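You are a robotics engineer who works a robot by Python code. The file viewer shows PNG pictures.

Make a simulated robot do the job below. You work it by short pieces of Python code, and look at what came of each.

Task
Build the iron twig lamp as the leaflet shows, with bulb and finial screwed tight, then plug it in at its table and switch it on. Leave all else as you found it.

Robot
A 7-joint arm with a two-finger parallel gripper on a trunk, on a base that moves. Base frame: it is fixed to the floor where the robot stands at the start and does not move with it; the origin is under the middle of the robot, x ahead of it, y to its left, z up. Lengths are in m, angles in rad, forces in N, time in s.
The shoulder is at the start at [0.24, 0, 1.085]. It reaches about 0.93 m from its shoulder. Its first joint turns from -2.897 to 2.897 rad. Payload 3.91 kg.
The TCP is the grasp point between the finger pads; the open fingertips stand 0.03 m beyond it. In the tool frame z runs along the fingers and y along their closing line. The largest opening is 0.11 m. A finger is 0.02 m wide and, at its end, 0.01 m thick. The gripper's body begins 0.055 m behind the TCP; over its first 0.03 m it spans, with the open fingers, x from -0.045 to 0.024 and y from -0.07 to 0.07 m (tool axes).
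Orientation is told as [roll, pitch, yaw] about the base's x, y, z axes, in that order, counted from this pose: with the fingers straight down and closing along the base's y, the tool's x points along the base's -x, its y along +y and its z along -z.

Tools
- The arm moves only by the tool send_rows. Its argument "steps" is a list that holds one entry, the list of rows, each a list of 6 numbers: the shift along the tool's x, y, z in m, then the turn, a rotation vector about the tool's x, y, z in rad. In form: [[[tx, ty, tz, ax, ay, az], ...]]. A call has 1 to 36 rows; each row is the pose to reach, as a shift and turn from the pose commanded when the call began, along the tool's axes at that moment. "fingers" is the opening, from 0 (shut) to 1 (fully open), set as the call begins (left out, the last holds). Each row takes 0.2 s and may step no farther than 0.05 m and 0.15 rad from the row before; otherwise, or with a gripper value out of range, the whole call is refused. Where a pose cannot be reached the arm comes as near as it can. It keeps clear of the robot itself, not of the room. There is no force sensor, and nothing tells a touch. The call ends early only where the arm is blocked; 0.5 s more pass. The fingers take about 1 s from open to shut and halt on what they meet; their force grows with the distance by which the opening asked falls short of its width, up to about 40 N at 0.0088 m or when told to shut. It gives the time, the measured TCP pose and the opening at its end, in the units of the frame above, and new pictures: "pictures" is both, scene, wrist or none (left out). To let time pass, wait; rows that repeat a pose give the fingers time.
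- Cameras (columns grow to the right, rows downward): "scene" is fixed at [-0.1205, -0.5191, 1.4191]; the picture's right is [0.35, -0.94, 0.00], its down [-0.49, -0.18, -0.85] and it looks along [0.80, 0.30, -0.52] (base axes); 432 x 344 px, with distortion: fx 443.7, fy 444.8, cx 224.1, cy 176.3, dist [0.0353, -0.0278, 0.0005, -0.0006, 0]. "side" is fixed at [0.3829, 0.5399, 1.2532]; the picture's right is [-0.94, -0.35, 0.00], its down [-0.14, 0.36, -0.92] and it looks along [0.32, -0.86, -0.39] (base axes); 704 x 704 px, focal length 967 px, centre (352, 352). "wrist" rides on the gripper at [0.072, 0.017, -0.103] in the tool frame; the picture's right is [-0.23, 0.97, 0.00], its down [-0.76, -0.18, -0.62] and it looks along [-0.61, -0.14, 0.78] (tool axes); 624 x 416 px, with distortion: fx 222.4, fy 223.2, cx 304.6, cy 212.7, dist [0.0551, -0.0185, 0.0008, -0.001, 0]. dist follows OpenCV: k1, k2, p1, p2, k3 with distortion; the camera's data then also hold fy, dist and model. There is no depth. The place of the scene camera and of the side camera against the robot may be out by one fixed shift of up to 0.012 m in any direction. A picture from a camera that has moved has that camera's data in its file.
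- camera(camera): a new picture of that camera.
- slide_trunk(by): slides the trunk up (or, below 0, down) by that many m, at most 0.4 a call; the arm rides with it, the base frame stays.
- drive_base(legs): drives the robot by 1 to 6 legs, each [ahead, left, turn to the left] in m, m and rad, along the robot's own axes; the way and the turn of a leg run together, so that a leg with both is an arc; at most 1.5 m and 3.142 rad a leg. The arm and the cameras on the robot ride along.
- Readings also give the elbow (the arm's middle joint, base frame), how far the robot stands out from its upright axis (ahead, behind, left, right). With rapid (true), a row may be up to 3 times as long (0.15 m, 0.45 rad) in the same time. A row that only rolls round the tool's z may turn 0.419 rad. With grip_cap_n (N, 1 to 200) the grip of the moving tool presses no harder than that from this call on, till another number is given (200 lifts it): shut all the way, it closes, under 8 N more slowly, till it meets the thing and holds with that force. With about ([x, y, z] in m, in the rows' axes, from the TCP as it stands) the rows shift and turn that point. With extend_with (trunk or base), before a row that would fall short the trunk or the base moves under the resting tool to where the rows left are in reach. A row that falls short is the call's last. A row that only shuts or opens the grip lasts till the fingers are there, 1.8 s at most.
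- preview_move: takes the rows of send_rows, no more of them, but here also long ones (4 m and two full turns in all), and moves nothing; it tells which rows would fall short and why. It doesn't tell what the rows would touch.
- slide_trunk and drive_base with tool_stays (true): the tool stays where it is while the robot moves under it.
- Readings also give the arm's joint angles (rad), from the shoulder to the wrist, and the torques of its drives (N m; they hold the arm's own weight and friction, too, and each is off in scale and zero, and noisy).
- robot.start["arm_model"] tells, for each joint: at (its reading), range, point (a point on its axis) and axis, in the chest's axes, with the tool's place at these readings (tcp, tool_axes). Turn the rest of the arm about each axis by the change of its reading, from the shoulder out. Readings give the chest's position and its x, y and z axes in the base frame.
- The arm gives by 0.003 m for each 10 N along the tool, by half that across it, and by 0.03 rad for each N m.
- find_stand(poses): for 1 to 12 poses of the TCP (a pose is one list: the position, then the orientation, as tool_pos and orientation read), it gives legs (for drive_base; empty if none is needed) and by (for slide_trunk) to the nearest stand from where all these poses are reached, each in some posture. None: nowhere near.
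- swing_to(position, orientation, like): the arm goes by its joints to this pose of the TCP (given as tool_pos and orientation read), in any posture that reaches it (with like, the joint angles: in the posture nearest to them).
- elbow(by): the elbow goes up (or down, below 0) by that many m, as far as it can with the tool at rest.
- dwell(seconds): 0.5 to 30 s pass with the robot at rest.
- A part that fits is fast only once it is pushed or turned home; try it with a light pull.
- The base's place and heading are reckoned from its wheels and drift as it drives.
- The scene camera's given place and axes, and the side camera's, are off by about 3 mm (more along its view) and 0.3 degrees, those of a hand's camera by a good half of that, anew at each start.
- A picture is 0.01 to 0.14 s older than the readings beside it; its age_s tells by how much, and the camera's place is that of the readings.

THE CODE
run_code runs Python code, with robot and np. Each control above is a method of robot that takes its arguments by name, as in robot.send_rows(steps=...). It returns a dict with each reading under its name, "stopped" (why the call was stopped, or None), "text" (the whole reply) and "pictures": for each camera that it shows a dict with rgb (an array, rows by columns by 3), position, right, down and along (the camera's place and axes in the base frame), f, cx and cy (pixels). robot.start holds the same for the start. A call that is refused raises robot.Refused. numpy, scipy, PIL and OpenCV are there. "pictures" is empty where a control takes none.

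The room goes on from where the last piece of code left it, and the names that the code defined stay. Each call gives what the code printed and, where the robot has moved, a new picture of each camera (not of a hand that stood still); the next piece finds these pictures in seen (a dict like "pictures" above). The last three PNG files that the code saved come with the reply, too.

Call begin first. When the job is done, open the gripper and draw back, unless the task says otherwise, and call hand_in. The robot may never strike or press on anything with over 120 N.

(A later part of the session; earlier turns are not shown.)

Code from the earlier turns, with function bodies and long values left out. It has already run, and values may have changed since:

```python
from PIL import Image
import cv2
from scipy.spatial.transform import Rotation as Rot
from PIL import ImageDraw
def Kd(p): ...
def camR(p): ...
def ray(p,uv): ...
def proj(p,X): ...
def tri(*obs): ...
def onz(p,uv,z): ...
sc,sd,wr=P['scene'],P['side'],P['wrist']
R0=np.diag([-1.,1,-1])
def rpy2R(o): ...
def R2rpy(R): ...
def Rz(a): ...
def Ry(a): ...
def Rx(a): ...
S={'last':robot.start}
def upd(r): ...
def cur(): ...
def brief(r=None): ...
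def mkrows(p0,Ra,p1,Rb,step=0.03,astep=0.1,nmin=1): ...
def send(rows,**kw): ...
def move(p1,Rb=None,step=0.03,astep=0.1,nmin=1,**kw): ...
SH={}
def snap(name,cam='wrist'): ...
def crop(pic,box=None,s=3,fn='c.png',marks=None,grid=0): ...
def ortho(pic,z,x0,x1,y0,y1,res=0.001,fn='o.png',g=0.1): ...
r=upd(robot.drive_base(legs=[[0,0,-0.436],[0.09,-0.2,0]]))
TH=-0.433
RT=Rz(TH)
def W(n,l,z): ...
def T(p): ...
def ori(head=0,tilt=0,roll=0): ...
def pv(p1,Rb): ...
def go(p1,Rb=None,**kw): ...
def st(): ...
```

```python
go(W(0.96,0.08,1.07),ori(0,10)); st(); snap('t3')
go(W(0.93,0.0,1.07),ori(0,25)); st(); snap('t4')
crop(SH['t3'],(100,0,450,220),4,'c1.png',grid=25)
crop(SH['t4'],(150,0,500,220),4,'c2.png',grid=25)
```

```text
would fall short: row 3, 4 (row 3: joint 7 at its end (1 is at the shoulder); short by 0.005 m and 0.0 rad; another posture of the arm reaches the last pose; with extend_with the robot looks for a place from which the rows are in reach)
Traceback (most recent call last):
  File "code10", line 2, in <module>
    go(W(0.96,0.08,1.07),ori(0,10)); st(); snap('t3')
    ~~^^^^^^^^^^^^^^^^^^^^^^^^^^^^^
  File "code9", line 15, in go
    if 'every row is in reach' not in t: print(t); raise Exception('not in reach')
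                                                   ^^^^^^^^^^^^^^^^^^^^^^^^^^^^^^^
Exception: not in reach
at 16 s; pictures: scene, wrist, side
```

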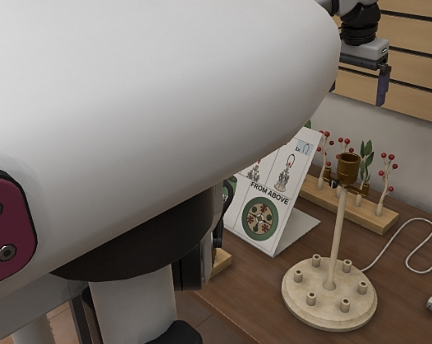

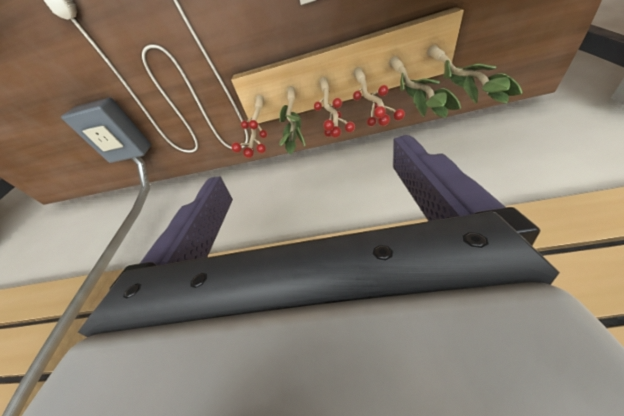

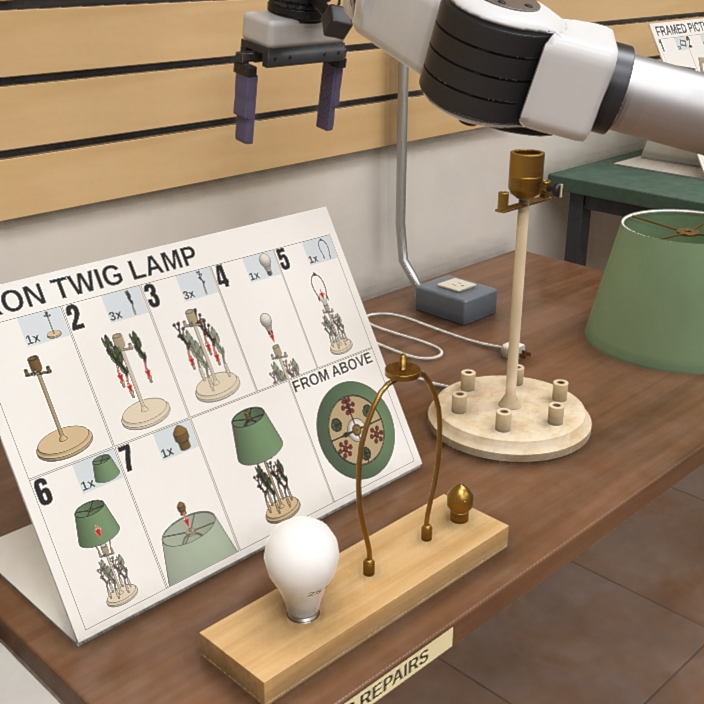

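```python
AM=robot.start['arm_model']
Q0=np.array(AM['at']);PT=np.array(AM['point']);AX=np.array(AM['axis']);AX/=np.linalg.norm(AX,axis=1)[:,None]
LIM=np.array(AM['range']);TCP0=np.array(AM['tcp']);TA=np.array(AM['tool_axes']).T
def rodr(a,t):
    K=np.array([[0,-a[2],a[1]],[a[2],0,-a[0]],[-a[1],a[0],0]]);return np.eye(3)+np.sin(t)*K+(1-np.cos(t))*K@K
def chest(r=None):
    r=r or S['last']; return np.array(r['chest position']),np.array(r['chest axes']).T
def fk(q,ch=None,full=False):
    cp,cR=ch or chest()
    Rr=cR.copy();t=cp.copy();pts=[];axs=[];frames=[]
    for i in range(7):
        pts.append(Rr@PT[i]+t);axs.append(Rr@AX[i])
        Ri=rodr(AX[i],q[i]-Q0[i])
        t=t+Rr@(PT[i]-Ri@PT[i]);Rr=Rr@Ri;frames.append((t,Rr))
    p=Rr@TCP0+t;R=Rr@TA
    return (p,R,np.array(pts),np.array(axs)) if full else (p,R)
p,R,pts,axs=fk(S['last']['joint angles'],full=True)
print(p-cur()[0],Rot.from_matrix(R@cur()[1].T).as_rotvec()); print(pts,S['last']['elbow'])
p,R,pts,axs=fk(np.zeros(7),(np.zeros(3),np.eye(3)),True);print(pts,axs,p,R,sep='\n')
print(S['last']['text'])
```

```text
[ 0.0001 -0.0008 -0.    ] [0.     0.0005 0.0008]
[[ 0.2123 -0.3225  1.1856]
 [ 0.2123 -0.3225  1.0856]
 [ 0.3095 -0.2813  1.1086]
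 [ 0.5478 -0.2172  1.1706]
 [ 0.6451 -0.2771  1.2089]
 [ 0.797  -0.4548  1.2814]
 [ 0.8081 -0.4598  1.2124]] [0.5494, -0.2191, 1.1698]
[[ 0.1     0.      0.1   ]
 [ 0.1     0.      0.    ]
 [ 0.1    -0.     -0.108 ]
 [ 0.1353  0.     -0.36  ]
 [ 0.1     0.     -0.4753]
 [ 0.1     0.     -0.72  ]
 [ 0.1     0.0001 -0.79  ]]
[[ 0.      0.     -1.    ]
 [-0.0001 -1.      0.    ]
 [ 0.0001  0.     -1.    ]
 [-0.0002 -1.      0.    ]
 [-0.0001 -0.     -1.    ]
 [-0.0002 -1.      0.    ]
 [ 0.     -0.     -1.    ]]
[ 0.1     0.0002 -0.925 ]
[[-1.      0.0002  0.    ]
 [ 0.0002  1.     -0.    ]
 [-0.     -0.     -1.    ]]
time: 16.3
tool_pos: [0.8296, -0.4683, 1.0795]
orientation: [0.004, -0.175, -0.432]
finger_gap: 0.1101
joint angles: [-0.841, 1.785, 1.325, 1.22, 1.524, 1.714, 2.726]
joint torques: [0.0, 19.63, -8.18, -0.38, 0.19, -0.28, -0.04]
elbow: [0.5494, -0.2191, 1.1698]
joints allow a turn about the tool's z of: [0.175, -5.76]
trunk travel left (down, up): [-0.601, 0.082]
robot x, y, heading: [-0.0023, -0.2218, -0.439]
stands out: [0.895, 0.34, 0.34, 0.34]
chest position: [0.1218, -0.28, 1.0856]
chest axes: [[0.9051, -0.4253, 0.0001], [0.4253, 0.9051, 0.0], [-0.0001, 0.0, 1.0]]
at 16 s; pictures: none, as the robot has not moved
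```

```python
go(W(0.96,0.08,1.07),ori(0,10,-25)); st(); snap('t3')
go(W(0.93,0.0,1.07),ori(0,30,-12)); st(); snap('t4')
crop(SH['t3'],(50,0,400,220),4,'c1.png',grid=25)
crop(SH['t4'],(150,0,500,220),4,'c2.png',grid=25)
```

```text
T [0.9611 0.0799 1.0705] z [ 0.1738 -0.0051 -0.9848] x [-0.8929 -0.4226 -0.1554] gap 0.1101 t 17.9
   q [-0.871, 1.778, 1.36, 0.826, 1.548, 1.693, 2.717] tq [-0.1, 21.5, -6.34, 0.44, 0.05, -0.32, -0.08] elbT [0.5818 0.0415 1.1655] [-0.601, 0.082]
T [ 0.9311 -0.0025  1.0695] z [ 0.5022  0.0058 -0.8647] x [-0.8458 -0.2052 -0.4925] gap 0.1101 t 19.4
   q [-1.168, 1.693, 1.281, 1.557, 1.669, 1.379, 2.513] tq [0.69, 17.06, -9.3, -0.57, 0.13, -0.44, 0.03] elbT [0.5027 0.11   1.1399] [-0.601, 0.082]
at 19 s; pictures: scene, wrist, side, c1.png, c2.png
```

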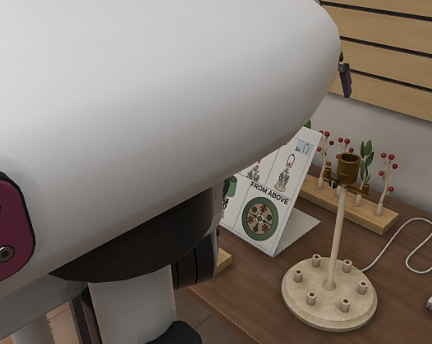

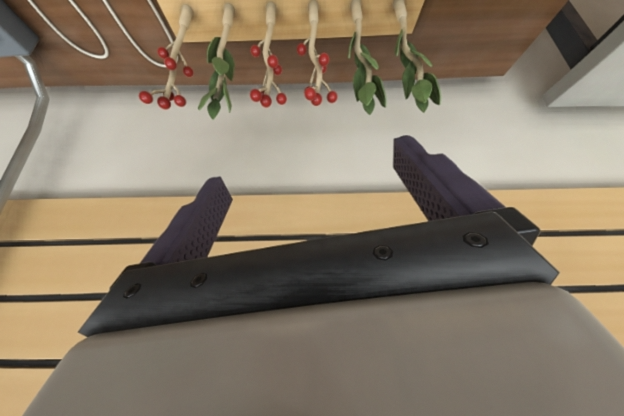

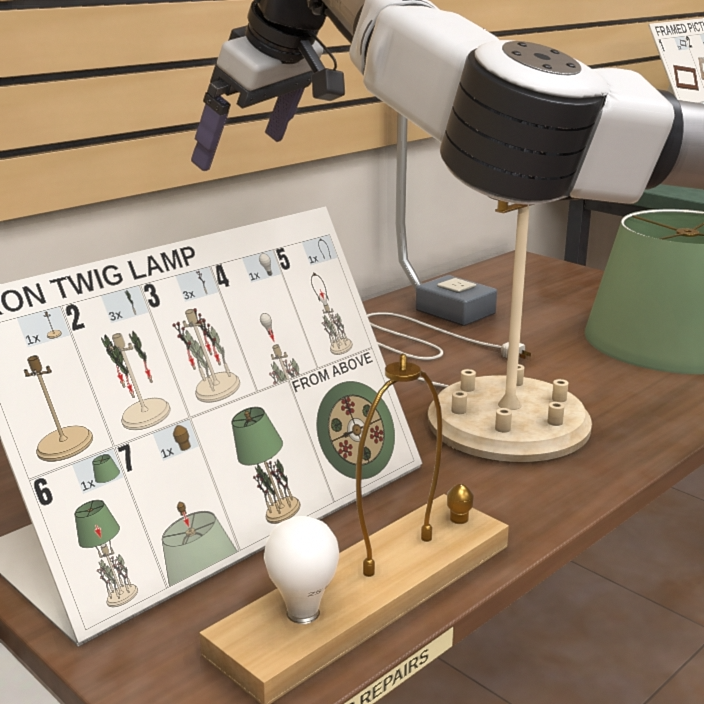

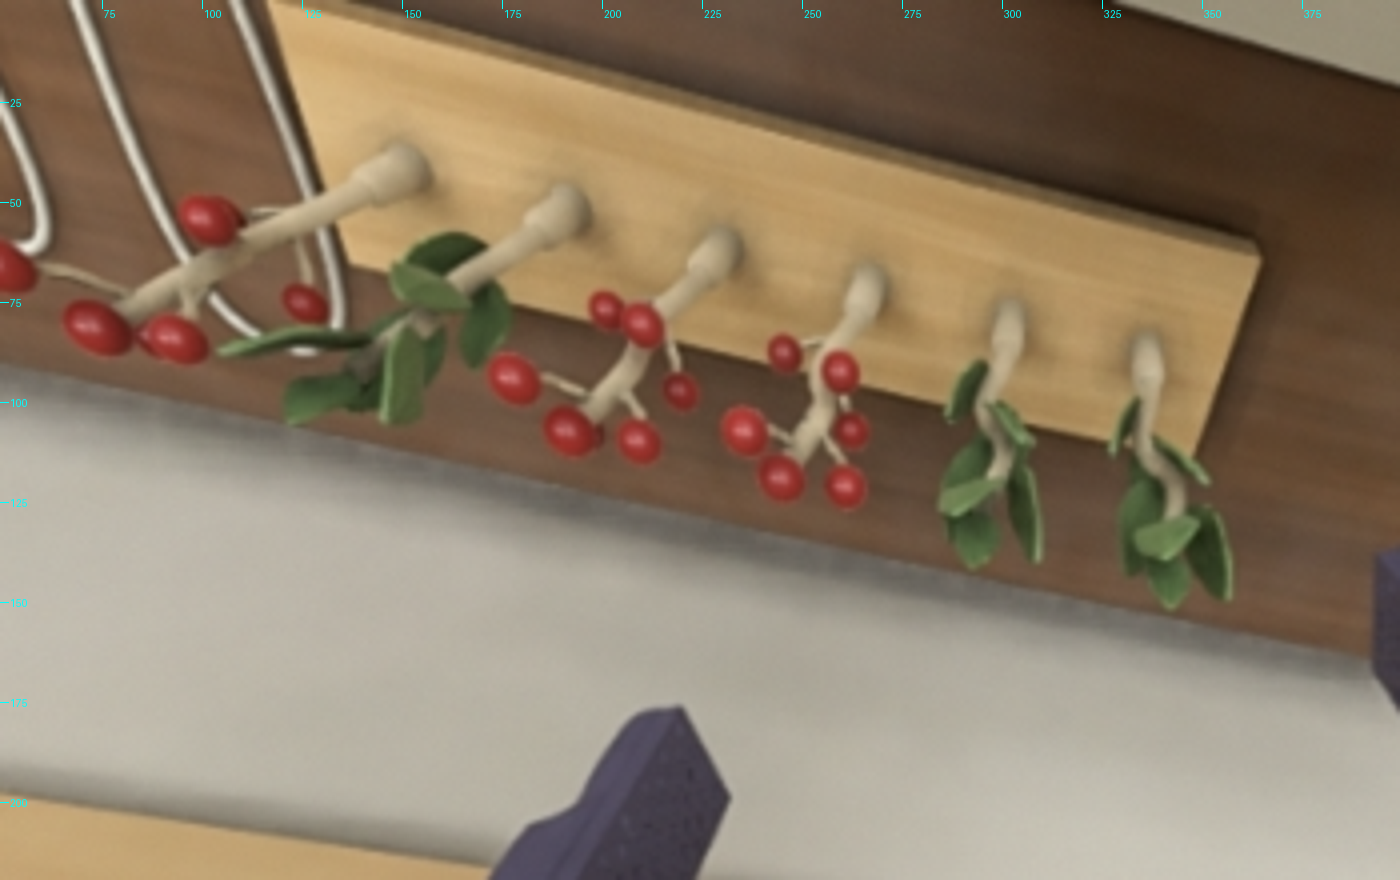

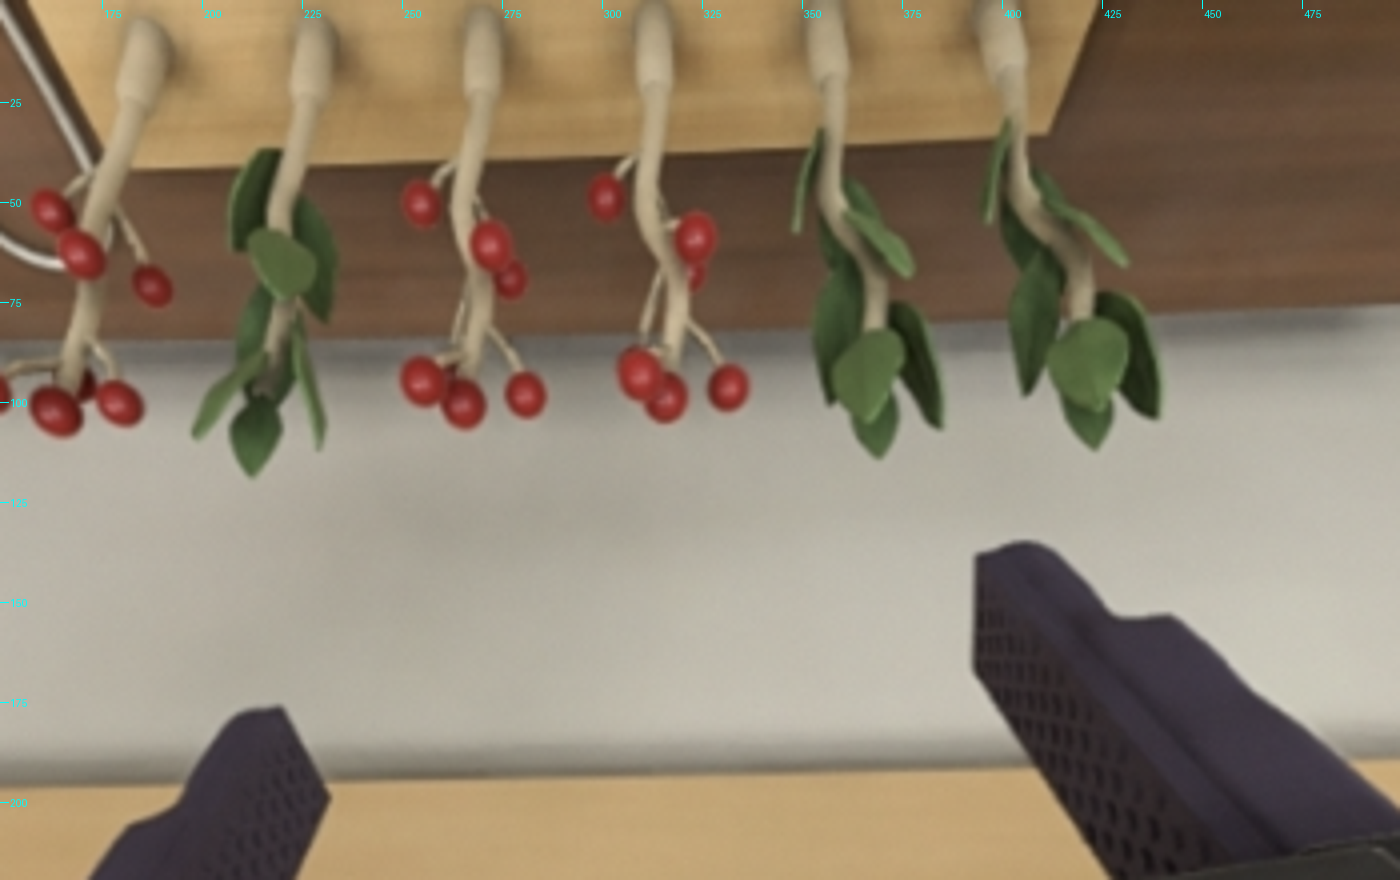

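```python
def c2(box,s,xy): return (box[0]+xy[0]/s-0.5, box[1]+xy[1]/s-0.5)
t2,t3,t4=SH['t2'],SH['t3'],SH['t4']
a=lambda xy:c2((0,0),2.5,xy); b=lambda xy:c2((50,0),4,xy); c=lambda xy:c2((150,0),4,xy)
def tt(name,*o):
    X,e=tri(*o); print(name,T(X),e); return X
tt('b1 top',(t2,a((621,381))),(t3,b((98,328))),(t4,c((57,411))))
tt('b1 r',(t2,a((653,371))),(t3,b((177,339))),(t4,c((120,403))))
tt('b1 low',(t2,a((658,334))),(t3,b((305,303))),(t4,c((152,286))))
tt('b1 mid',(t2,a((633,311))),(t3,b((207,220))),(t4,c((83,255))))
tt('b3 top',(t2,a((840,329))),(t3,b((568,431))),(t4,c((464,406))))
tt('b3 r',(t2,a((875,317))),(t3,b((639,441))),(t4,c((526,395))))
tt('b3 l',(t2,a((821,312))),(t3,b((515,378))),(t4,c((423,381))))
tt('b3 lowl',(t2,a((794,265))),(t3,b((606,310))),(t4,c((422,204))))
tt('b4 top',(t2,a((960,299))),(t3,b((781,478))),(t4,c((666,398))))
tt('b4 r',(t2,a((998,286))),(t3,b((846,487))),(t4,c((728,388))))
tt('l2 top',(t2,a((726,382))),(t3,b((287,420))),(t4,c((252,477))))
tt('l5 top',(t2,a((1113,293))),(t3,b((973,567))),(t4,c((878,458))))
tt('l6 top',(t2,a((1268,256))),(t3,b((1172,607))),(t4,c((1094,450))))
for i,(u,v) in enumerate([((649,250),(402,170)),((728,229),(563,210)),((809,207),(719,250)),((897,183),(868,285)),((990,158),(1010,318)),((1088,129),(1146,350))]):
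    tt('foot%d'%(i+1),(t2,a(u)),(t3,b(v)))
tt('rack c',(t2,a((1158,27))),(t3,b((1261,260))))
tt('rack c2',(t2,a((579,200))),(t3,b((268,-5))))
tt('rack back',(t3,b((345,262))),(t4,c((106,170))))
tt('table corner',(t2,a((1388,230))),(t4,(505,75)))
for k in ['t1','t2','t3','t4']:
    w=SH[k];p,R=w['tool'];pf,Rf=fk(w['q'])
    print(k,R.T@(w['position']-p),Rf.T@(w['position']-pf),Rot.from_matrix(R.T@camR(w)).as_rotvec(),Rot.from_matrix(Rf.T@camR(w)).as_rotvec())
```

```text
b1 top [ 1.0079 -0.161   0.9079] [array([-0.8, -0.5]), array([ 1.5, -0.6]), array([0.4, 1.8])]
b1 r [ 1.0071 -0.1431  0.9063] [array([-0.9, -0.6]), array([ 1.5, -0.5]), array([0.4, 1.9])]
b1 low [ 1.0203 -0.1507  0.842 ] [array([-0.8, -0.5]), array([ 0.8, -0.5]), array([0.7, 1.6])]
b1 mid [ 0.9916 -0.1517  0.868 ] [array([-0.6, -0.5]), array([ 1.1, -0.4]), array([0.3, 1.6])]
b3 top [ 1.005  -0.0445  0.9113] [array([-1.2, -0.6]), array([ 0.9, -0.8]), array([0.7, 2.1])]
b3 r [ 1.0049 -0.0269  0.9079] [array([-1.4, -0.7]), array([ 0.8, -0.8]), array([0.8, 2.2])]
b3 l [ 0.9905 -0.0525  0.918 ] [array([-1.1, -0.7]), array([ 0.9, -0.7]), array([0.6, 2. ])]
b3 lowl [ 1.0046 -0.0609  0.83  ] [array([-1. , -0.7]), array([ 0.8, -0.6]), array([0.6, 2.2])]
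b4 top [1.0048 0.0128 0.9105] [array([-1.6, -0.6]), array([ 0.7, -0.9]), array([0.8, 2.3])]
b4 r [1.0045 0.0307 0.9078] [array([-1.8, -0.5]), array([ 0.6, -0.9]), array([1.1, 2.3])]
l2 top [ 1.0066 -0.1028  0.9333] [array([-0.7, -0.2]), array([ 1.4, -1. ]), array([0.1, 1.7])]
l5 top [1.0062 0.0706 0.9329] [array([-2.4, -0.7]), array([ 0.7, -0.8]), array([1.1, 2.4])]
l6 top [1.0054 0.1287 0.9337] [array([-3.4, -0.6]), array([ 0.5, -0.6]), array([1.6, 2.4])]
foot1 [ 1.0038 -0.1561  0.7584] [array([0.1, 0.3]), array([-0. , -0.4])]
foot2 [ 1.0021 -0.0988  0.7621] [array([0. , 0.2]), array([ 0. , -0.2])]
foot3 [ 1.0026 -0.0431  0.7597] [array([0. , 0.1]), array([ 0. , -0.1])]
foot4 [1.0009 0.0142 0.7629] [array([-0. , -0.4]), array([-0.1,  0.4])]
foot5 [0.9992 0.0705 0.7671] [array([ 0.1, -1. ]), array([-0.2,  0.9])]
foot6 [0.9975 0.1257 0.7701] [array([ 0.1, -1. ]), array([-0.3,  0.8])]
rack c [0.9627 0.1615 0.7545] [array([ 0.1, -0.4]), array([-0.1,  0.3])]
rack c2 [ 0.9657 -0.1907  0.7504] [array([-0.2, -0.6]), array([0.1, 0.8])]
rack back [ 1.0517 -0.2032  0.7329] [array([ 0.2, -0.1]), array([-0.1,  0.2])]
table corner [1.1539 0.408  0.6997] [array([-1.7, -0.4]), array([1.1, 1. ])]
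t1 [ 0.0741  0.0164 -0.1032] [ 0.0737  0.0167 -0.1035] [-0.4796 -0.6038  1.7236] [-0.4787 -0.6034  1.7242]
t2 [ 0.0741  0.0168 -0.1042] [ 0.0746  0.0174 -0.1044] [-0.4798 -0.6021  1.7229] [-0.4803 -0.6027  1.7236]
t3 [ 0.0732  0.0173 -0.1044] [ 0.0734  0.0174 -0.1051] [-0.477  -0.603   1.7222] [-0.4801 -0.6054  1.7237]
t4 [ 0.0751  0.0179 -0.1028] [ 0.0751  0.0164 -0.1034] [-0.4785 -0.6042  1.7223] [-0.4769 -0.6023  1.7235]
at 19 s; pictures: none, as the robot has not moved
```

```python
go(W(0.85,-0.08,1.17),ori(0,20,-12)); st()
r=upd(robot.slide_trunk(by=0.06)); st()
go(W(0.78,-0.15,1.17),ori(0,0,-90),astep=0.14); st(); snap('u1')
go(W(0.68,-0.207,1.13),ori(0,15,-180),astep=0.14); st(); snap('u2')
crop(SH['u1'],(0,0,624,300),2.5,'c1.png',grid=50)
crop(SH['u2'],(0,0,624,300),2.5,'c2.png',grid=50)
```

```text
T [ 0.8483 -0.0767  1.171 ] z [ 0.3425  0.0015 -0.9395] x [-0.919  -0.2074 -0.3354] gap 0.1101 t 21.0
   q [-1.15, 1.88, 1.122, 1.639, 1.414, 1.684, 2.346] tq [0.95, 15.12, -7.99, -2.08, 0.18, -0.26, 0.03] elbT [0.4983 0.0917 1.2091] [-0.601, 0.082]
T [ 0.8493 -0.077   1.2286] z [ 0.3416  0.0013 -0.9398] x [-0.9193 -0.2075 -0.3344] gap 0.1101 t 22.3
   q [-1.147, 1.883, 1.122, 1.63, 1.41, 1.686, 2.349] tq [0.62, 15.74, -8.57, -1.98, 0.13, -0.24, 0.04] elbT [0.4977 0.0902 1.2692] [-0.661, 0.022]
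T [ 0.7804 -0.1515  1.1709] z [-0.002 -0.003 -1.   ] x [ 0.0002 -1.      0.003 ] gap 0.1101 t 24.7
   q [-1.11, 1.997, 1.295, 1.766, 1.091, 1.731, 0.808] tq [-0.14, 13.54, -8.32, -3.03, -0.03, -0.12, -0.01] elbT [0.503  0.0708 1.3037] [-0.661, 0.022]
T [ 0.6774 -0.2058  1.1302] z [ 0.2658 -0.0011 -0.964 ] x [0.964  0.0033 0.2658] gap 0.1101 t 27.4
   q [-1.293, 1.915, 1.107, 2.335, 1.25, 1.532, -1.148] tq [0.55, 10.4, -6.45, -4.07, 0.21, -0.14, 0.03] elbT [0.4492 0.1052 1.2829] [-0.661, 0.022]
at 27 s; pictures: scene, wrist, side, c1.png, c2.png
```

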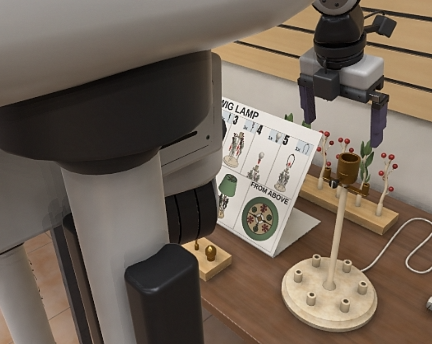

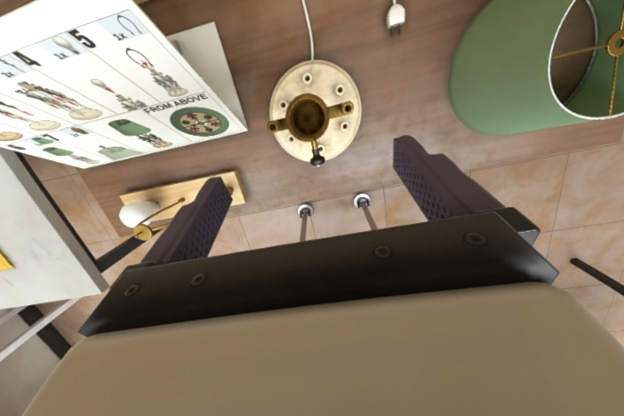

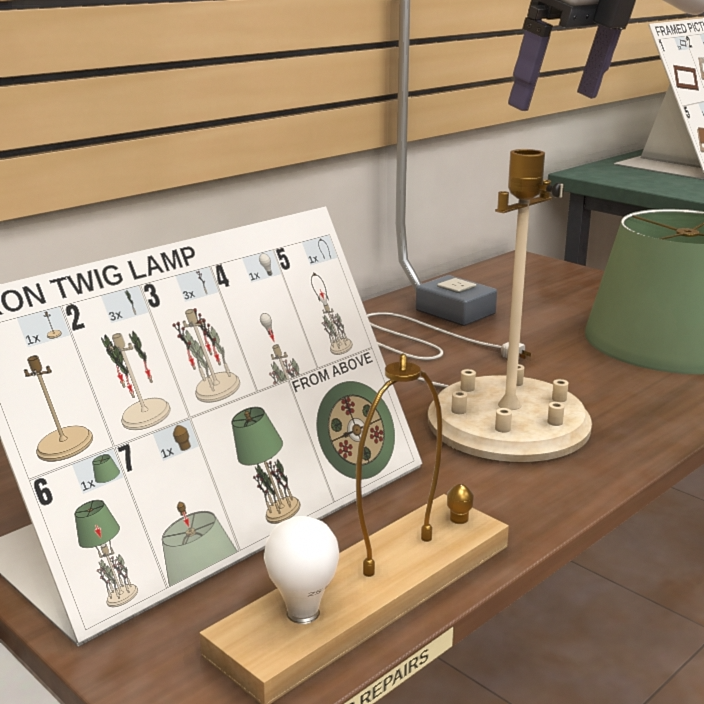

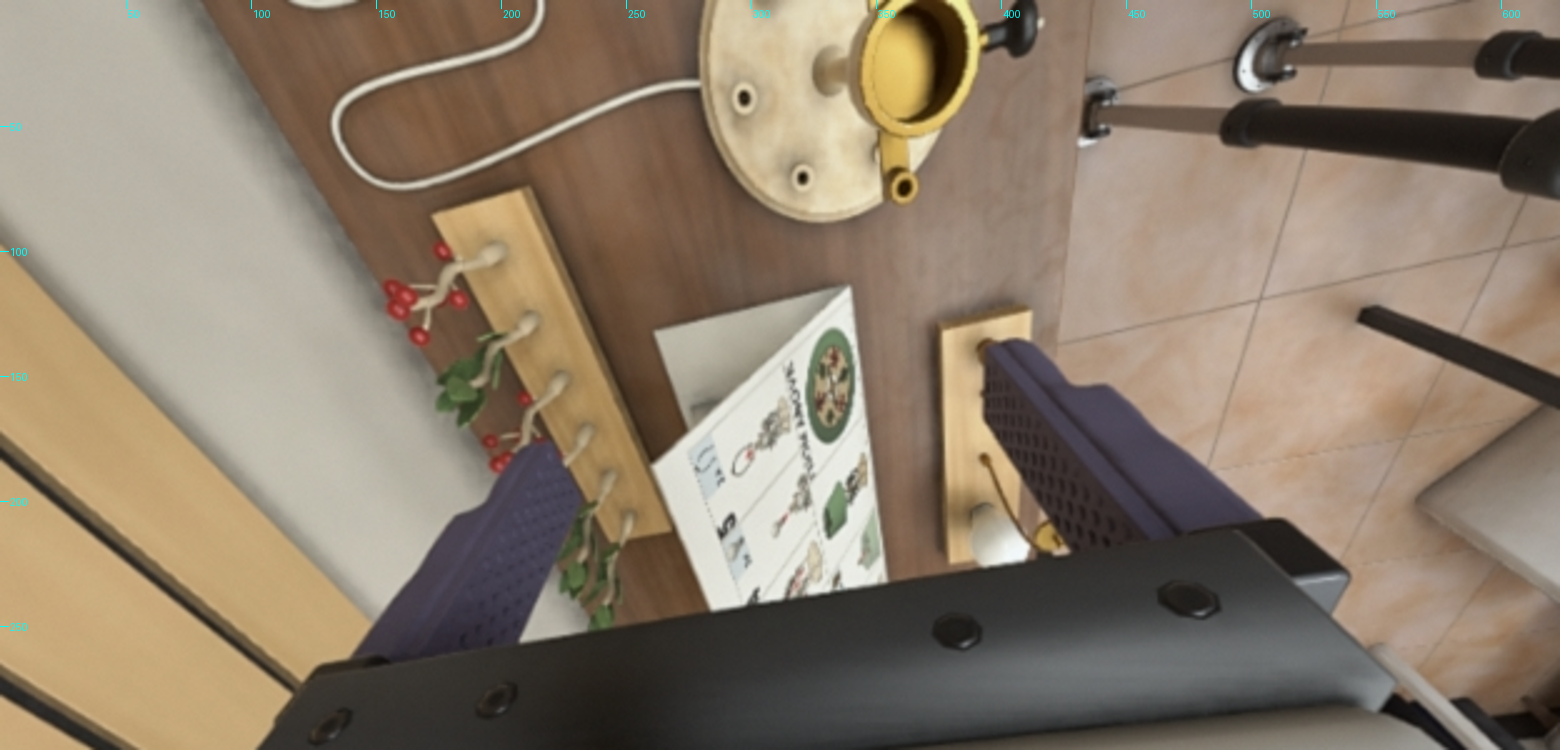

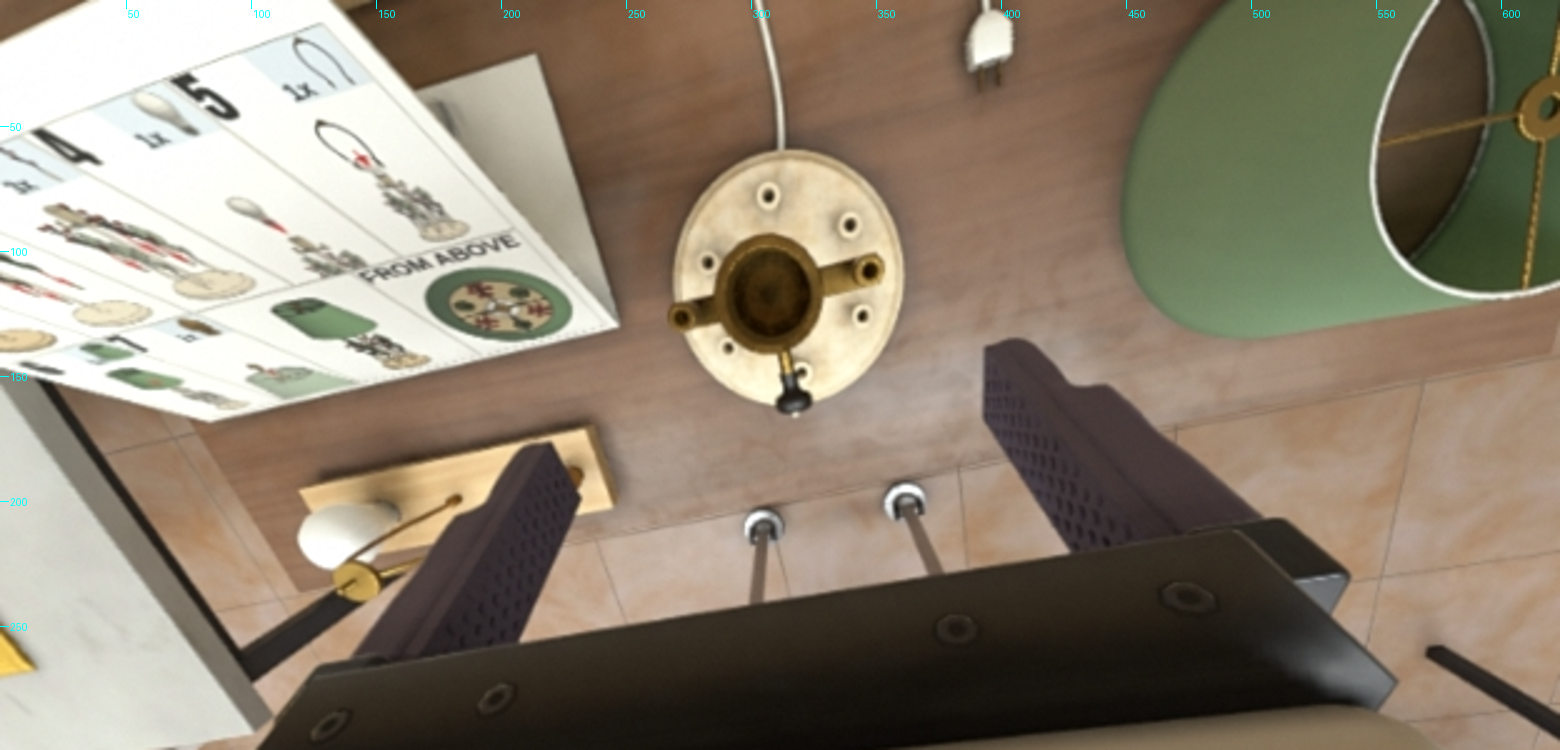

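```python
go(W(0.62,-0.12,1.08),ori(0,45,-180),astep=0.14); st(); snap('u3')
go(W(0.70,0.03,0.99),ori(0,70,-180),astep=0.14); st(); snap('u4')
acc=np.mean([robot.camera(camera='side')['pictures']['side']['rgb'] for i in range(4)],0).astype('u1')
crop(SH['u3'],(0,0,624,300),2.5,'c1.png',grid=50)
crop(SH['u4'],(200,50,500,250),5,'c2.png',grid=50)
src=np.float32([[290,380],[372,350],[414,462],[334,502]]);dst=np.float32([[50,50],[850,50],[850,950],[50,950]])
H=cv2.getPerspectiveTransform(src,dst)
Image.fromarray(cv2.warpPerspective(sd['rgb'],H,(900,1000),flags=cv2.INTER_CUBIC)).save('c3.png')
```

```text
would fall short: row 2, 3, 4 (row 2: joint 4 at its end (1 is at the shoulder); short by 0.007 m and 0.035 rad; the last pose is in reach with the trunk moved by -0.15 m; with extend_with the robot looks for a place from which the rows are in reach)
Traceback (most recent call last):
  File "code15", line 2, in <module>
    go(W(0.62,-0.12,1.08),ori(0,45,-180),astep=0.14); st(); snap('u3')
    ~~^^^^^^^^^^^^^^^^^^^^^^^^^^^^^^^^^^^^^^^^^^^^^^
  File "code9", line 15, in go
    if 'every row is in reach' not in t: print(t); raise Exception('not in reach')
                                                   ^^^^^^^^^^^^^^^^^^^^^^^^^^^^^^^
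Exception: not in reach
at 27 s; pictures: scene, wrist, side
```

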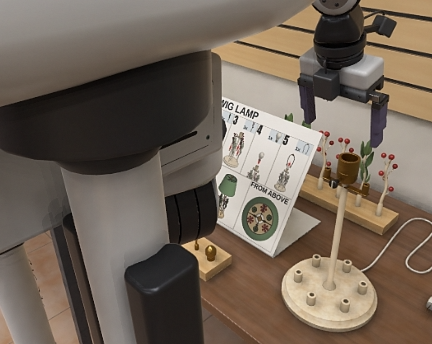

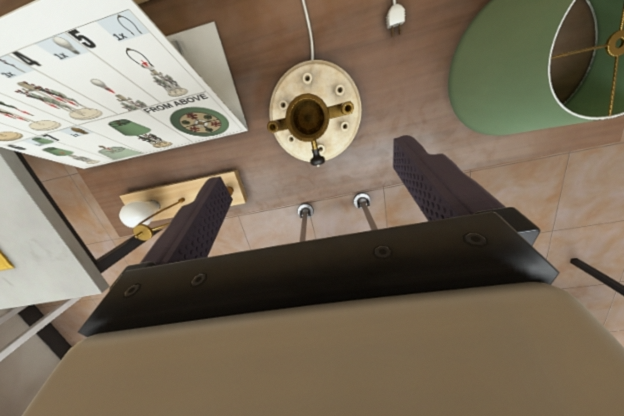

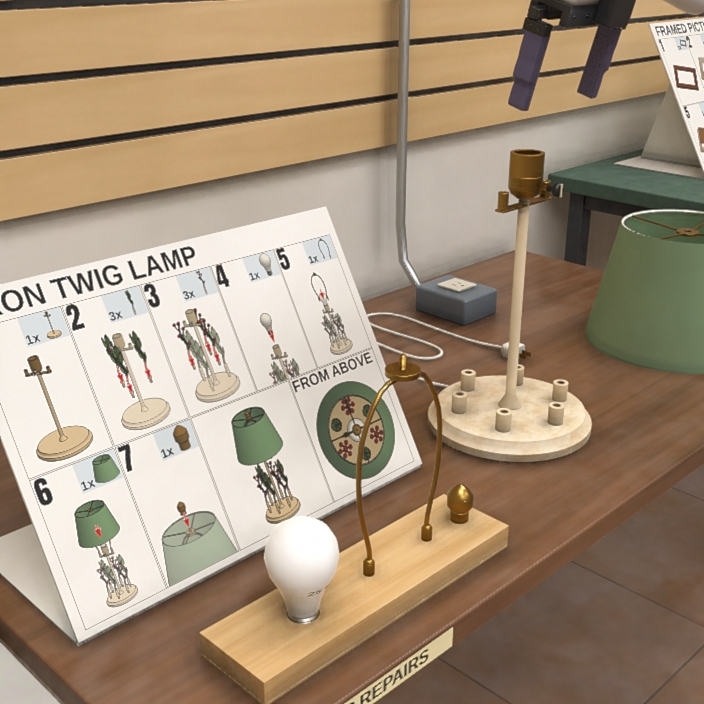

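```python
def jac(q,ch=None):
    p,R,pts,axs=fk(q,ch,True)
    return p,R,np.vstack([np.cross(axs,p-pts).T,axs.T]),pts,axs
def ik(p1,R1,q,ch=None,it=60,marg=0.02):
    q=np.array(q,float);lo=LIM[:,0]+marg;hi=LIM[:,1]-marg
    for k in range(it):
        p,R,J,_,_=jac(q,ch)
        e=np.r_[p1-p,Rot.from_matrix(R1@R.T).as_rotvec()*0.3];J=J.copy();J[3:]*=0.3
        if np.linalg.norm(e)<1e-4:return q,True
        free=np.ones(7,bool)
        for _ in range(3):
            Jf=J*free;dq=Jf.T@np.linalg.solve(Jf@Jf.T+1e-4*np.eye(6),e)
            bad=((q<=lo+1e-9)&(dq<0))|((q>=hi-1e-9)&(dq>0))
            if not (bad&free).any():break
            free&=~bad
        m=np.abs(dq).max()
        if m>0.3:dq*=0.3/m
        q=np.clip(q+dq,lo,hi)
    return q,False
def seg(a,b,d=0.005):
    a=np.array(a,float);b=np.array(b,float);n=max(2,int(np.linalg.norm(b-a)/d)+1);return a+(b-a)*np.linspace(0,1,n)[:,None]
def cone(c,z0,z1,r0,r1,d=0.008):
    out=[]
    for t in np.linspace(0,1,max(2,int(abs(z1-z0)/d)+1,int(abs(r1-r0)/d)+1)):
        r=r0+(r1-r0)*t;n=max(6,int(2*np.pi*r/d));an=np.arange(n)*2*np.pi/n
        out.append(np.c_[c[0]+r*np.cos(an),c[1]+r*np.sin(an),np.full(n,z0+(z1-z0)*t)])
    return np.vstack(out)
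def quad(o,a,b,d=0.01):
    o,a,b=map(np.array,(o,a,b));u=np.linspace(0,1,int(np.linalg.norm(a)/d)+2);v=np.linspace(0,1,int(np.linalg.norm(b)/d)+2)
    return (o+u[:,None,None]*a+v[None,:,None]*b).reshape(-1,3)
u1,u2,s3=SH['u1'],SH['u2'],SH['s3']
tt('leaflet TR',(u1,a((652,465))),(s3,(462,190)))
tt('leaflet BR',(u1,a((850,286))),(u2,a((619,327))),(s3,(413,81)))
tt('leaflet foot',(u1,a((654,331))),(u2,a((538,54))))
tt('cup L',(u1,a((903,187))),(u2,a((681,318))))
tt('hole far',(u1,a((744,98))),(u2,a((769,195))),(s3,(355,125)))
tt('hole farL',(u1,a((802,177))),(u2,a((709,262))))
tt('knob',(u1,a((1020,22))),(u2,a((794,403))),(s3,(377,109)))
tt('socket top',(u1,a((921,58))),(u2,a((770,293))),(s3,(382,146)))
tt('harp top',(u1,a((1046,538))),(u2,a((355,581))))
print('wall', [T(onz(t4,uv,0.727)) for uv in [(200,84),(450,76)]])
tt('slat edge?',(t2,(140,160)),(s3,(292,223)))
for nm,X in [('TR',(0.7711,-0.4174,0.9916)),('BR',(0.639,-0.3576,0.7274)),('BL',(0.8138,0.0227,0.7294)),('harp',(0.5992,-0.1577,0.9443)),('bulb',(0.6425,-0.0515,0.8065)),('fin',(0.5587,-0.2313,0.7721))]: print(nm,T(X))
```

```text
leaflet TR [ 0.8724 -0.0515  0.9708] [array([1.8, 3.8]), array([-4.2,  0.4])]
leaflet BR [ 0.7196 -0.0596  0.7189] [array([-1.2,  2.4]), array([1.5, 2.5]), array([-1.4,  1.4])]
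leaflet foot [ 0.8834 -0.0918  0.8161] [array([0.4, 0.9]), array([ 1. , -0.5])]
cup L [ 0.7218 -0.1847  1.0527] [array([0.7, 2.5]), array([ 2.1, -1. ])]
hole far [ 0.7817 -0.2118  0.7481] [array([-0.8,  4.5]), array([0.7, 5. ]), array([-2.2,  2.6])]
hole farL [ 0.7487 -0.1723  0.861 ] [array([0.4, 1.5]), array([ 1.2, -0.5])]
knob [ 0.6733 -0.2127  1.0054] [array([-3.1,  9.2]), array([1.6, 4.5]), array([-3.4,  2.9])]
socket top [ 0.7157 -0.2133  1.0382] [array([-4.4,  8.5]), array([2.5, 8.2]), array([-2.4,  2.9])]
harp top [0.6176 0.0757 0.9533] [array([0.6, 0.5]), array([ 0.6, -0.7])]
wall [array([ 1.129 , -0.2018,  0.727 ]), array([1.1271, 0.2749, 0.727 ])]
slat edge? [ 1.0737 -0.4601  0.7363] [array([-0.1,  1. ]), array([ 0.1, -0.6])]
TR [ 0.8751 -0.0553  0.9916]
BR [ 0.7301 -0.0565  0.7274]
BL [0.7292 0.3621 0.7294]
harp [0.6101 0.1083 0.9443]
bulb [0.6048 0.2228 0.8065]
fin [0.6042 0.0245 0.7721]
at 27 s; pictures: none, as the robot has not moved
```

```python
LC=np.array([0.717,-0.210])
OB={}
OB['table']=quad((0.52,-0.79,0.727),(0.61,0,0),(0,1.18,0),0.02)
OB['wall']=quad((1.135,-0.9,0.727),(0,1.5,0),(0,0,0.9),0.025)
OB['pipe']=cone((1.11,-0.445),0.75,1.6,0.012,0.012,0.015)
OB['leaflet']=np.vstack([quad((0.728,-0.057,0.727),(0.147,0,0.265),(0,0.42,0),0.01)])
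OB['lamp']=np.vstack([cone(LC,0.727,0.752,0.097,0.09),cone(LC,0.75,0.99,0.007,0.007),cone(LC,0.99,1.047,0.021,0.021),
   cone(LC+[0,0.041],0.975,1.005,0.007,0.007),cone(LC-[0,0.041],0.975,1.005,0.007,0.007),seg((LC[0],LC[1]-.04,0.978),(LC[0],LC[1]+.04,0.978)),
   seg((LC[0],LC[1],1.0),(LC[0]-0.055,LC[1],1.0)),cone(LC-[0.048,0],0.99,1.01,0.009,0.009)])
OB['shade']=cone((0.69,-0.59),0.727,0.905,0.125,0.082,0.012)
OB['harp']=np.vstack([cone((0.61,0.108),0.92,0.947,0.018,0.004),seg((0.61,0.06,0.75),(0.61,0.06,0.92)),seg((0.61,0.156,0.75),(0.61,0.156,0.92))])
OB['bulb']=cone((0.605,0.223),0.75,0.84,0.03,0.03)
OB['rack1']=quad((0.565,-0.015,0.75),(0.08,0,0),(0,0.3,0))
OB['finial']=cone((0.604,0.025),0.75,0.79,0.011,0.011)
OB['rack2']=quad((0.964,-0.195,0.752),(0.08,0,0),(0,0.36,0))
OB['box']=quad((0.95,-0.47,0.765),(0.09,0,0),(0,0.07,0))
TWL=[-0.158,-0.101,-0.044,0.013,0.070,0.127]
for i,l in enumerate(TWL): OB['tw%d'%(i+1)]=np.vstack([cone((1.004,l),0.75,0.81,0.006,0.006),cone((1.004,l),0.81,0.92,0.022,0.022),seg((1.004,l,0.92),(1.004,l,0.934))])
def sd_caps(P_,a,b,r):
    d=b-a;t=np.clip((P_-a)@d/(d@d),0,1);return np.linalg.norm(P_-a-t[:,None]*d,axis=1)-r
def sd_box(P_,lo,hi):
    lo=np.array(lo);hi=np.array(hi);q=np.abs(P_-(lo+hi)/2)-(hi-lo)/2
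    return np.linalg.norm(np.maximum(q,0),axis=1)+np.minimum(q.max(1),0)
def hand_d(Pt,gap):
    g=gap/2
    return {'finger':np.minimum(sd_box(Pt,(-.011,g,-.055),(.011,g+.016,.03)),sd_box(Pt,(-.011,-g-.016,-.055),(.011,-g,.03))),
      'body':np.minimum(sd_box(Pt,(-.045,-.07,-.085),(.024,.07,-.055)),sd_box(Pt,(-.045,-.065,-.12),(.035,.065,-.085))),
      'cam':sd_caps(Pt,np.array([.04,.01,-.12]),np.array([.082,.017,-.112]),0.024),
      'wrist':sd_caps(Pt,np.array([0,0,-.15]),np.array([0,0,-.205]),0.055)}
def clear(q,gap=None,skip=(),ch=None,held=None):
    gap=S['last']['finger_gap'] if gap is None else gap
    p,R,pts,axs=fk(q,ch,True);best={}
    el=pts[3]
    for nm,O in OB.items():
        if nm in skip:continue
        Pw=O@RT.T
        D=hand_d((Pw-p)@R,gap)
        D['upper']=sd_caps(Pw,pts[1],el,0.062);D['elbow']=sd_caps(Pw,el-axs[3]*0.02,el+axs[3]*0.02,0.075);D['fore']=np.minimum(sd_caps(Pw,el,pts[4],0.062),sd_caps(Pw,pts[4],pts[5],0.055))
        for k,v in D.items():
            m=v.min()
            if k not in best or m<best[k][0]:best[k]=(round(float(m),3),nm)
    return best
def simpath(p1,R1,q=None,gap=None,skip=(),ch=None,verbose=True):
    q=np.array(S['last']['joint angles'] if q is None else q);p,R=fk(q,ch)
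    rows=mkrows(p,R,p1,R1,0.015,0.08);best={};okall=True
    for rw in rows:
        q,ok=ik(p+R@np.array(rw[:3]),R@Rot.from_rotvec(rw[3:]).as_matrix(),q,ch);okall&=ok
        for k,v in clear(q,gap,skip,ch).items():
            if k not in best or v[0]<best[k][0]:best[k]=v
    if verbose:print('ok' if okall else 'FAIL',np.round(q,2),{k:v for k,v in best.items() if v[0]<0.08})
    return q,okall,best
print(clear(S['last']['joint angles']))
VP=[(W(0.72,-0.15,1.12),ori(0,30,-180)),(W(0.76,0.0,1.06),ori(0,55,-180)),(W(0.88,-0.05,1.10),ori(0,30,-180)),(W(0.97,-0.05,1.02),ori(0,20,-180)),(W(0.95,-0.17,1.02),ori(0,10,-200)),(W(0.88,-0.27,1.02),ori(0,0,-240)),(W(0.85,-0.27,0.95),ori(0,0,-180)),(W(0.80,-0.33,1.0),ori(0,0,-120)),(W(0.72,-0.33,1.0),ori(0,15,-90))]
q=None
for p1,R1 in VP: q,ok,b_=simpath(p1,R1,q)
```

```text
{'finger': (0.066, 'lamp'), 'body': (0.139, 'lamp'), 'cam': (0.185, 'lamp'), 'wrist': (0.179, 'lamp'), 'upper': (0.293, 'lamp'), 'elbow': (0.275, 'harp'), 'fore': (0.234, 'lamp')}
ok [-1.45  1.8   1.15  2.38  1.55  1.4  -1.03] {'finger': (0.042, 'lamp')}
ok [-1.83  1.42  1.41  2.37  2.09  0.98 -0.65] {'finger': (0.03, 'lamp')}
ok [-1.27  1.72  1.35  1.83  1.66  1.31 -0.62] {'finger': (0.069, 'leaflet')}
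ok [-0.97  1.66  1.5   1.4   1.65  1.34 -0.45] {'finger': (0.062, 'tw4'), 'body': (0.073, 'leaflet')}
ok [-0.78  1.69  1.52  1.42  1.56  1.5  -1.  ] {'finger': (0.058, 'leaflet'), 'body': (0.069, 'leaflet')}
ok [-0.67  1.72  1.52  1.56  1.42  1.62 -1.94] {'finger': (0.071, 'leaflet')}
ok [-0.73  1.61  1.58  1.71  1.54  1.56 -0.98] {'finger': (0.078, 'lamp'), 'body': (0.056, 'lamp'), 'fore': (0.068, 'lamp')}
ok [-0.67  1.65  1.48  1.84  1.47  1.63 -0.13] {'body': (0.068, 'lamp'), 'fore': (0.069, 'lamp')}
ok [-0.8   1.69  1.47  2.28  1.67  1.55  0.08] {'finger': (0.073, 'lamp'), 'body': (0.055, 'lamp')}
at 27 s; pictures: none, as the robot has not moved
```

```python
def go(p1,Rb=None,skip=(),marg=0.015,gap=None,**kw):
    p,R=cur()
    if Rb is None: Rb=R
    q,ok,best=simpath(p1,Rb,None,gap,skip,verbose=False)
    bad={k:v for k,v in best.items() if v[0]<marg}
    if bad: raise Exception('clearance %s'%bad)
    t=pv(p1,Rb)
    if 'every row is in reach' not in t: print(t); raise Exception('not in reach')
    kw.setdefault('astep',0.13)
    r=move(p1,Rb,**kw)
    if r['stopped']: raise Exception('stopped')
    return r
def mont(ims,fn,cols=3):
    w=max(i.width for i in ims);h=max(i.height for i in ims);rows=(len(ims)+cols-1)//cols
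    M=Image.new('RGB',(w*cols,h*rows))
    for k,i in enumerate(ims):M.paste(i,((k%cols)*w,(k//cols)*h))
    M.save(fn)
for i,(p1,R1) in enumerate(VP):
    go(p1,R1); robot.dwell(seconds=0.5); snap('v%d'%i); print(i,S['last']['joint angles'],{k:v for k,v in clear(S['last']['joint angles']).items() if v[0]<0.07})
mont([crop(SH['v%d'%i],(0,0,624,280),1,None) for i in range(9)],'m.png')
```

```text
0 [-1.44, 1.794, 1.141, 2.374, 1.545, 1.417, -1.021] {'finger': (0.044, 'lamp')}
1 [-1.82, 1.408, 1.396, 2.365, 2.087, 0.988, -0.632] {}
2 [-1.265, 1.695, 1.347, 1.848, 1.693, 1.323, -0.632] {}
3 [-0.972, 1.634, 1.491, 1.403, 1.665, 1.34, -0.449] {'finger': (0.064, 'tw4')}
4 [-0.773, 1.672, 1.517, 1.417, 1.588, 1.506, -1.009] {'finger': (0.067, 'leaflet')}
5 [-0.668, 1.691, 1.508, 1.564, 1.454, 1.632, -1.957] {}
6 [-0.733, 1.592, 1.585, 1.7, 1.548, 1.557, -0.969] {'body': (0.068, 'lamp'), 'fore': (0.068, 'lamp')}
7 [-0.668, 1.623, 1.492, 1.841, 1.497, 1.634, -0.136] {}
8 [-0.798, 1.667, 1.504, 2.286, 1.719, 1.538, 0.066] {'body': (0.054, 'lamp')}
at 46 s; pictures: scene, wrist, side, m.png
```

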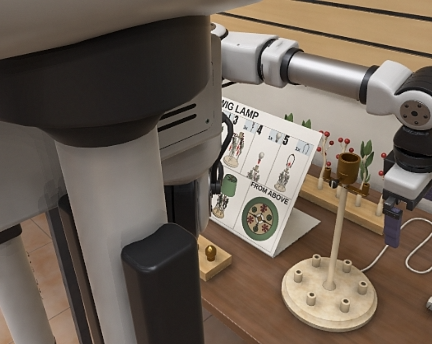

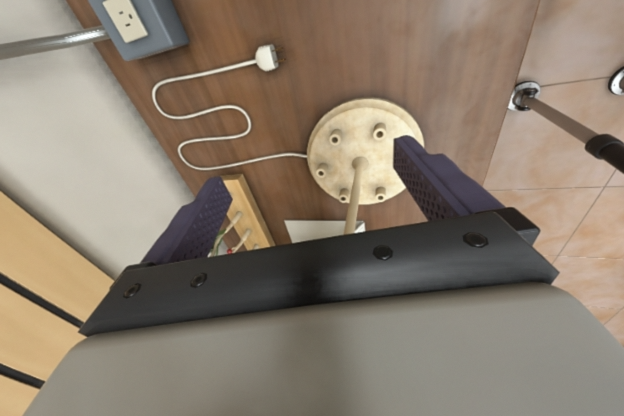

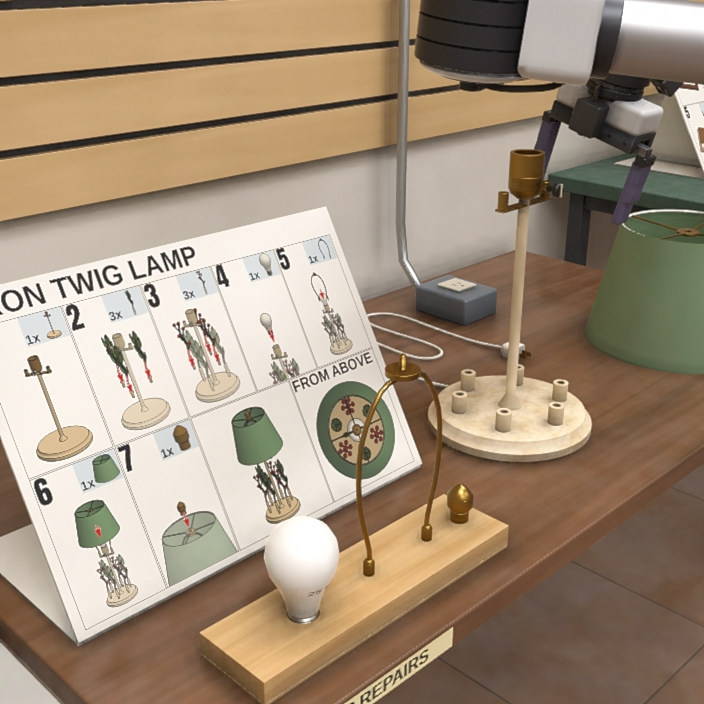

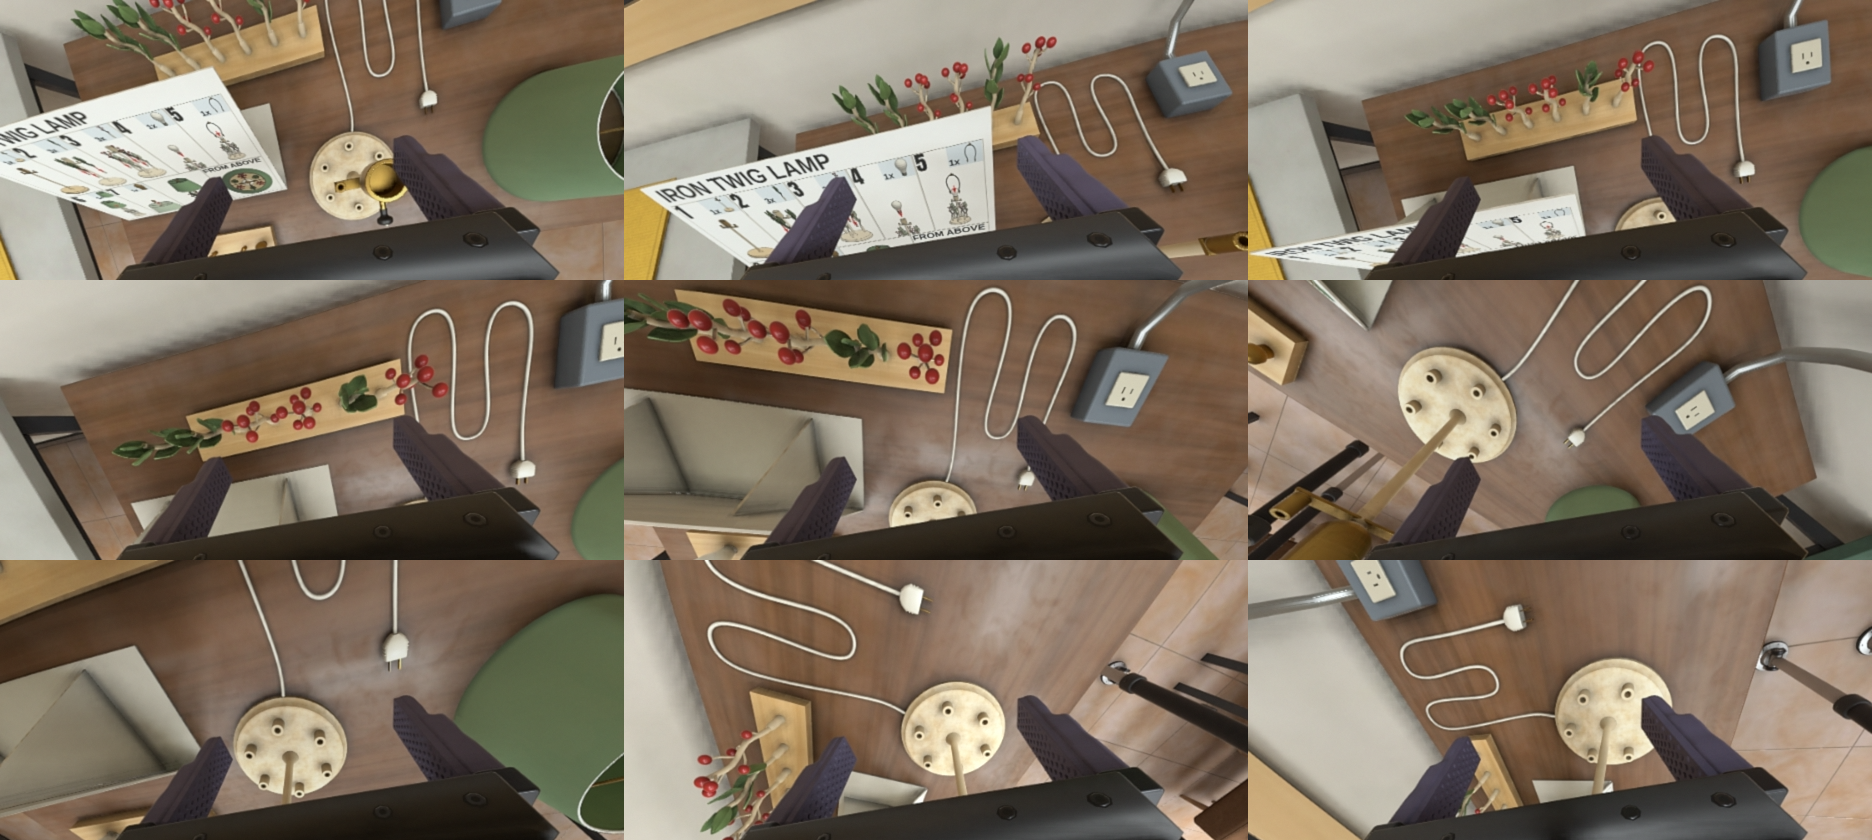

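```python
from scipy import ndimage as ndi
def darkblob(pic,uv,rad=9,sig=1.3):
    g=pic['rgb'].astype(float).mean(2)
    D=ndi.gaussian_filter(g,sig*2)-ndi.gaussian_filter(g,sig)
    x,y=int(round(uv[0])),int(round(uv[1]))
    if x<rad+1 or y<rad+1 or x>g.shape[1]-rad-2 or y>g.shape[0]-rad-2:return None
    sub=D[y-rad:y+rad+1,x-rad:x+rad+1];j,i=np.unravel_index(sub.argmax(),sub.shape);x+=i-rad;y+=j-rad
    dx=(D[y,x-1]-D[y,x+1])/(2*(D[y,x-1]-2*D[y,x]+D[y,x+1]));dy=(D[y-1,x]-D[y+1,x])/(2*(D[y-1,x]-2*D[y,x]+D[y+1,x]))
    return np.array([x+dx,y+dy]),D[y,x]
HA=[W(LC[0]+0.064*np.cos(k*np.pi/3),LC[1]+0.064*np.sin(k*np.pi/3),0.765) for k in range(6)]
OBS={}
ims=[]
for k in ['s3','u1','u2','v0','v4','v5','v6','v7','v8']:
    pic=SH[k];uv=proj(pic,HA);mk=[]
    for h in range(6):
        d=darkblob(pic,uv[h])
        if d is not None and d[1]>8: OBS[(k,'H%d'%h)]=d[0];mk.append(d[0])
    c_=uv.mean(0);im=crop(pic,(c_[0]-60,c_[1]-60,c_[0]+60,c_[1]+60),4,None,mk)
    dr=ImageDraw.Draw(im);dr.text((5,5),k,fill=(0,255,255))
    for h in range(6):
        if (k,'H%d'%h) in OBS: dr.text(tuple((OBS[(k,'H%d'%h)]-c_+60)*4+8),str(h),fill=(255,0,0))
    ims.append(im)
mont(ims,'m.png')
```

```text
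at 46 s; pictures: m.png
```

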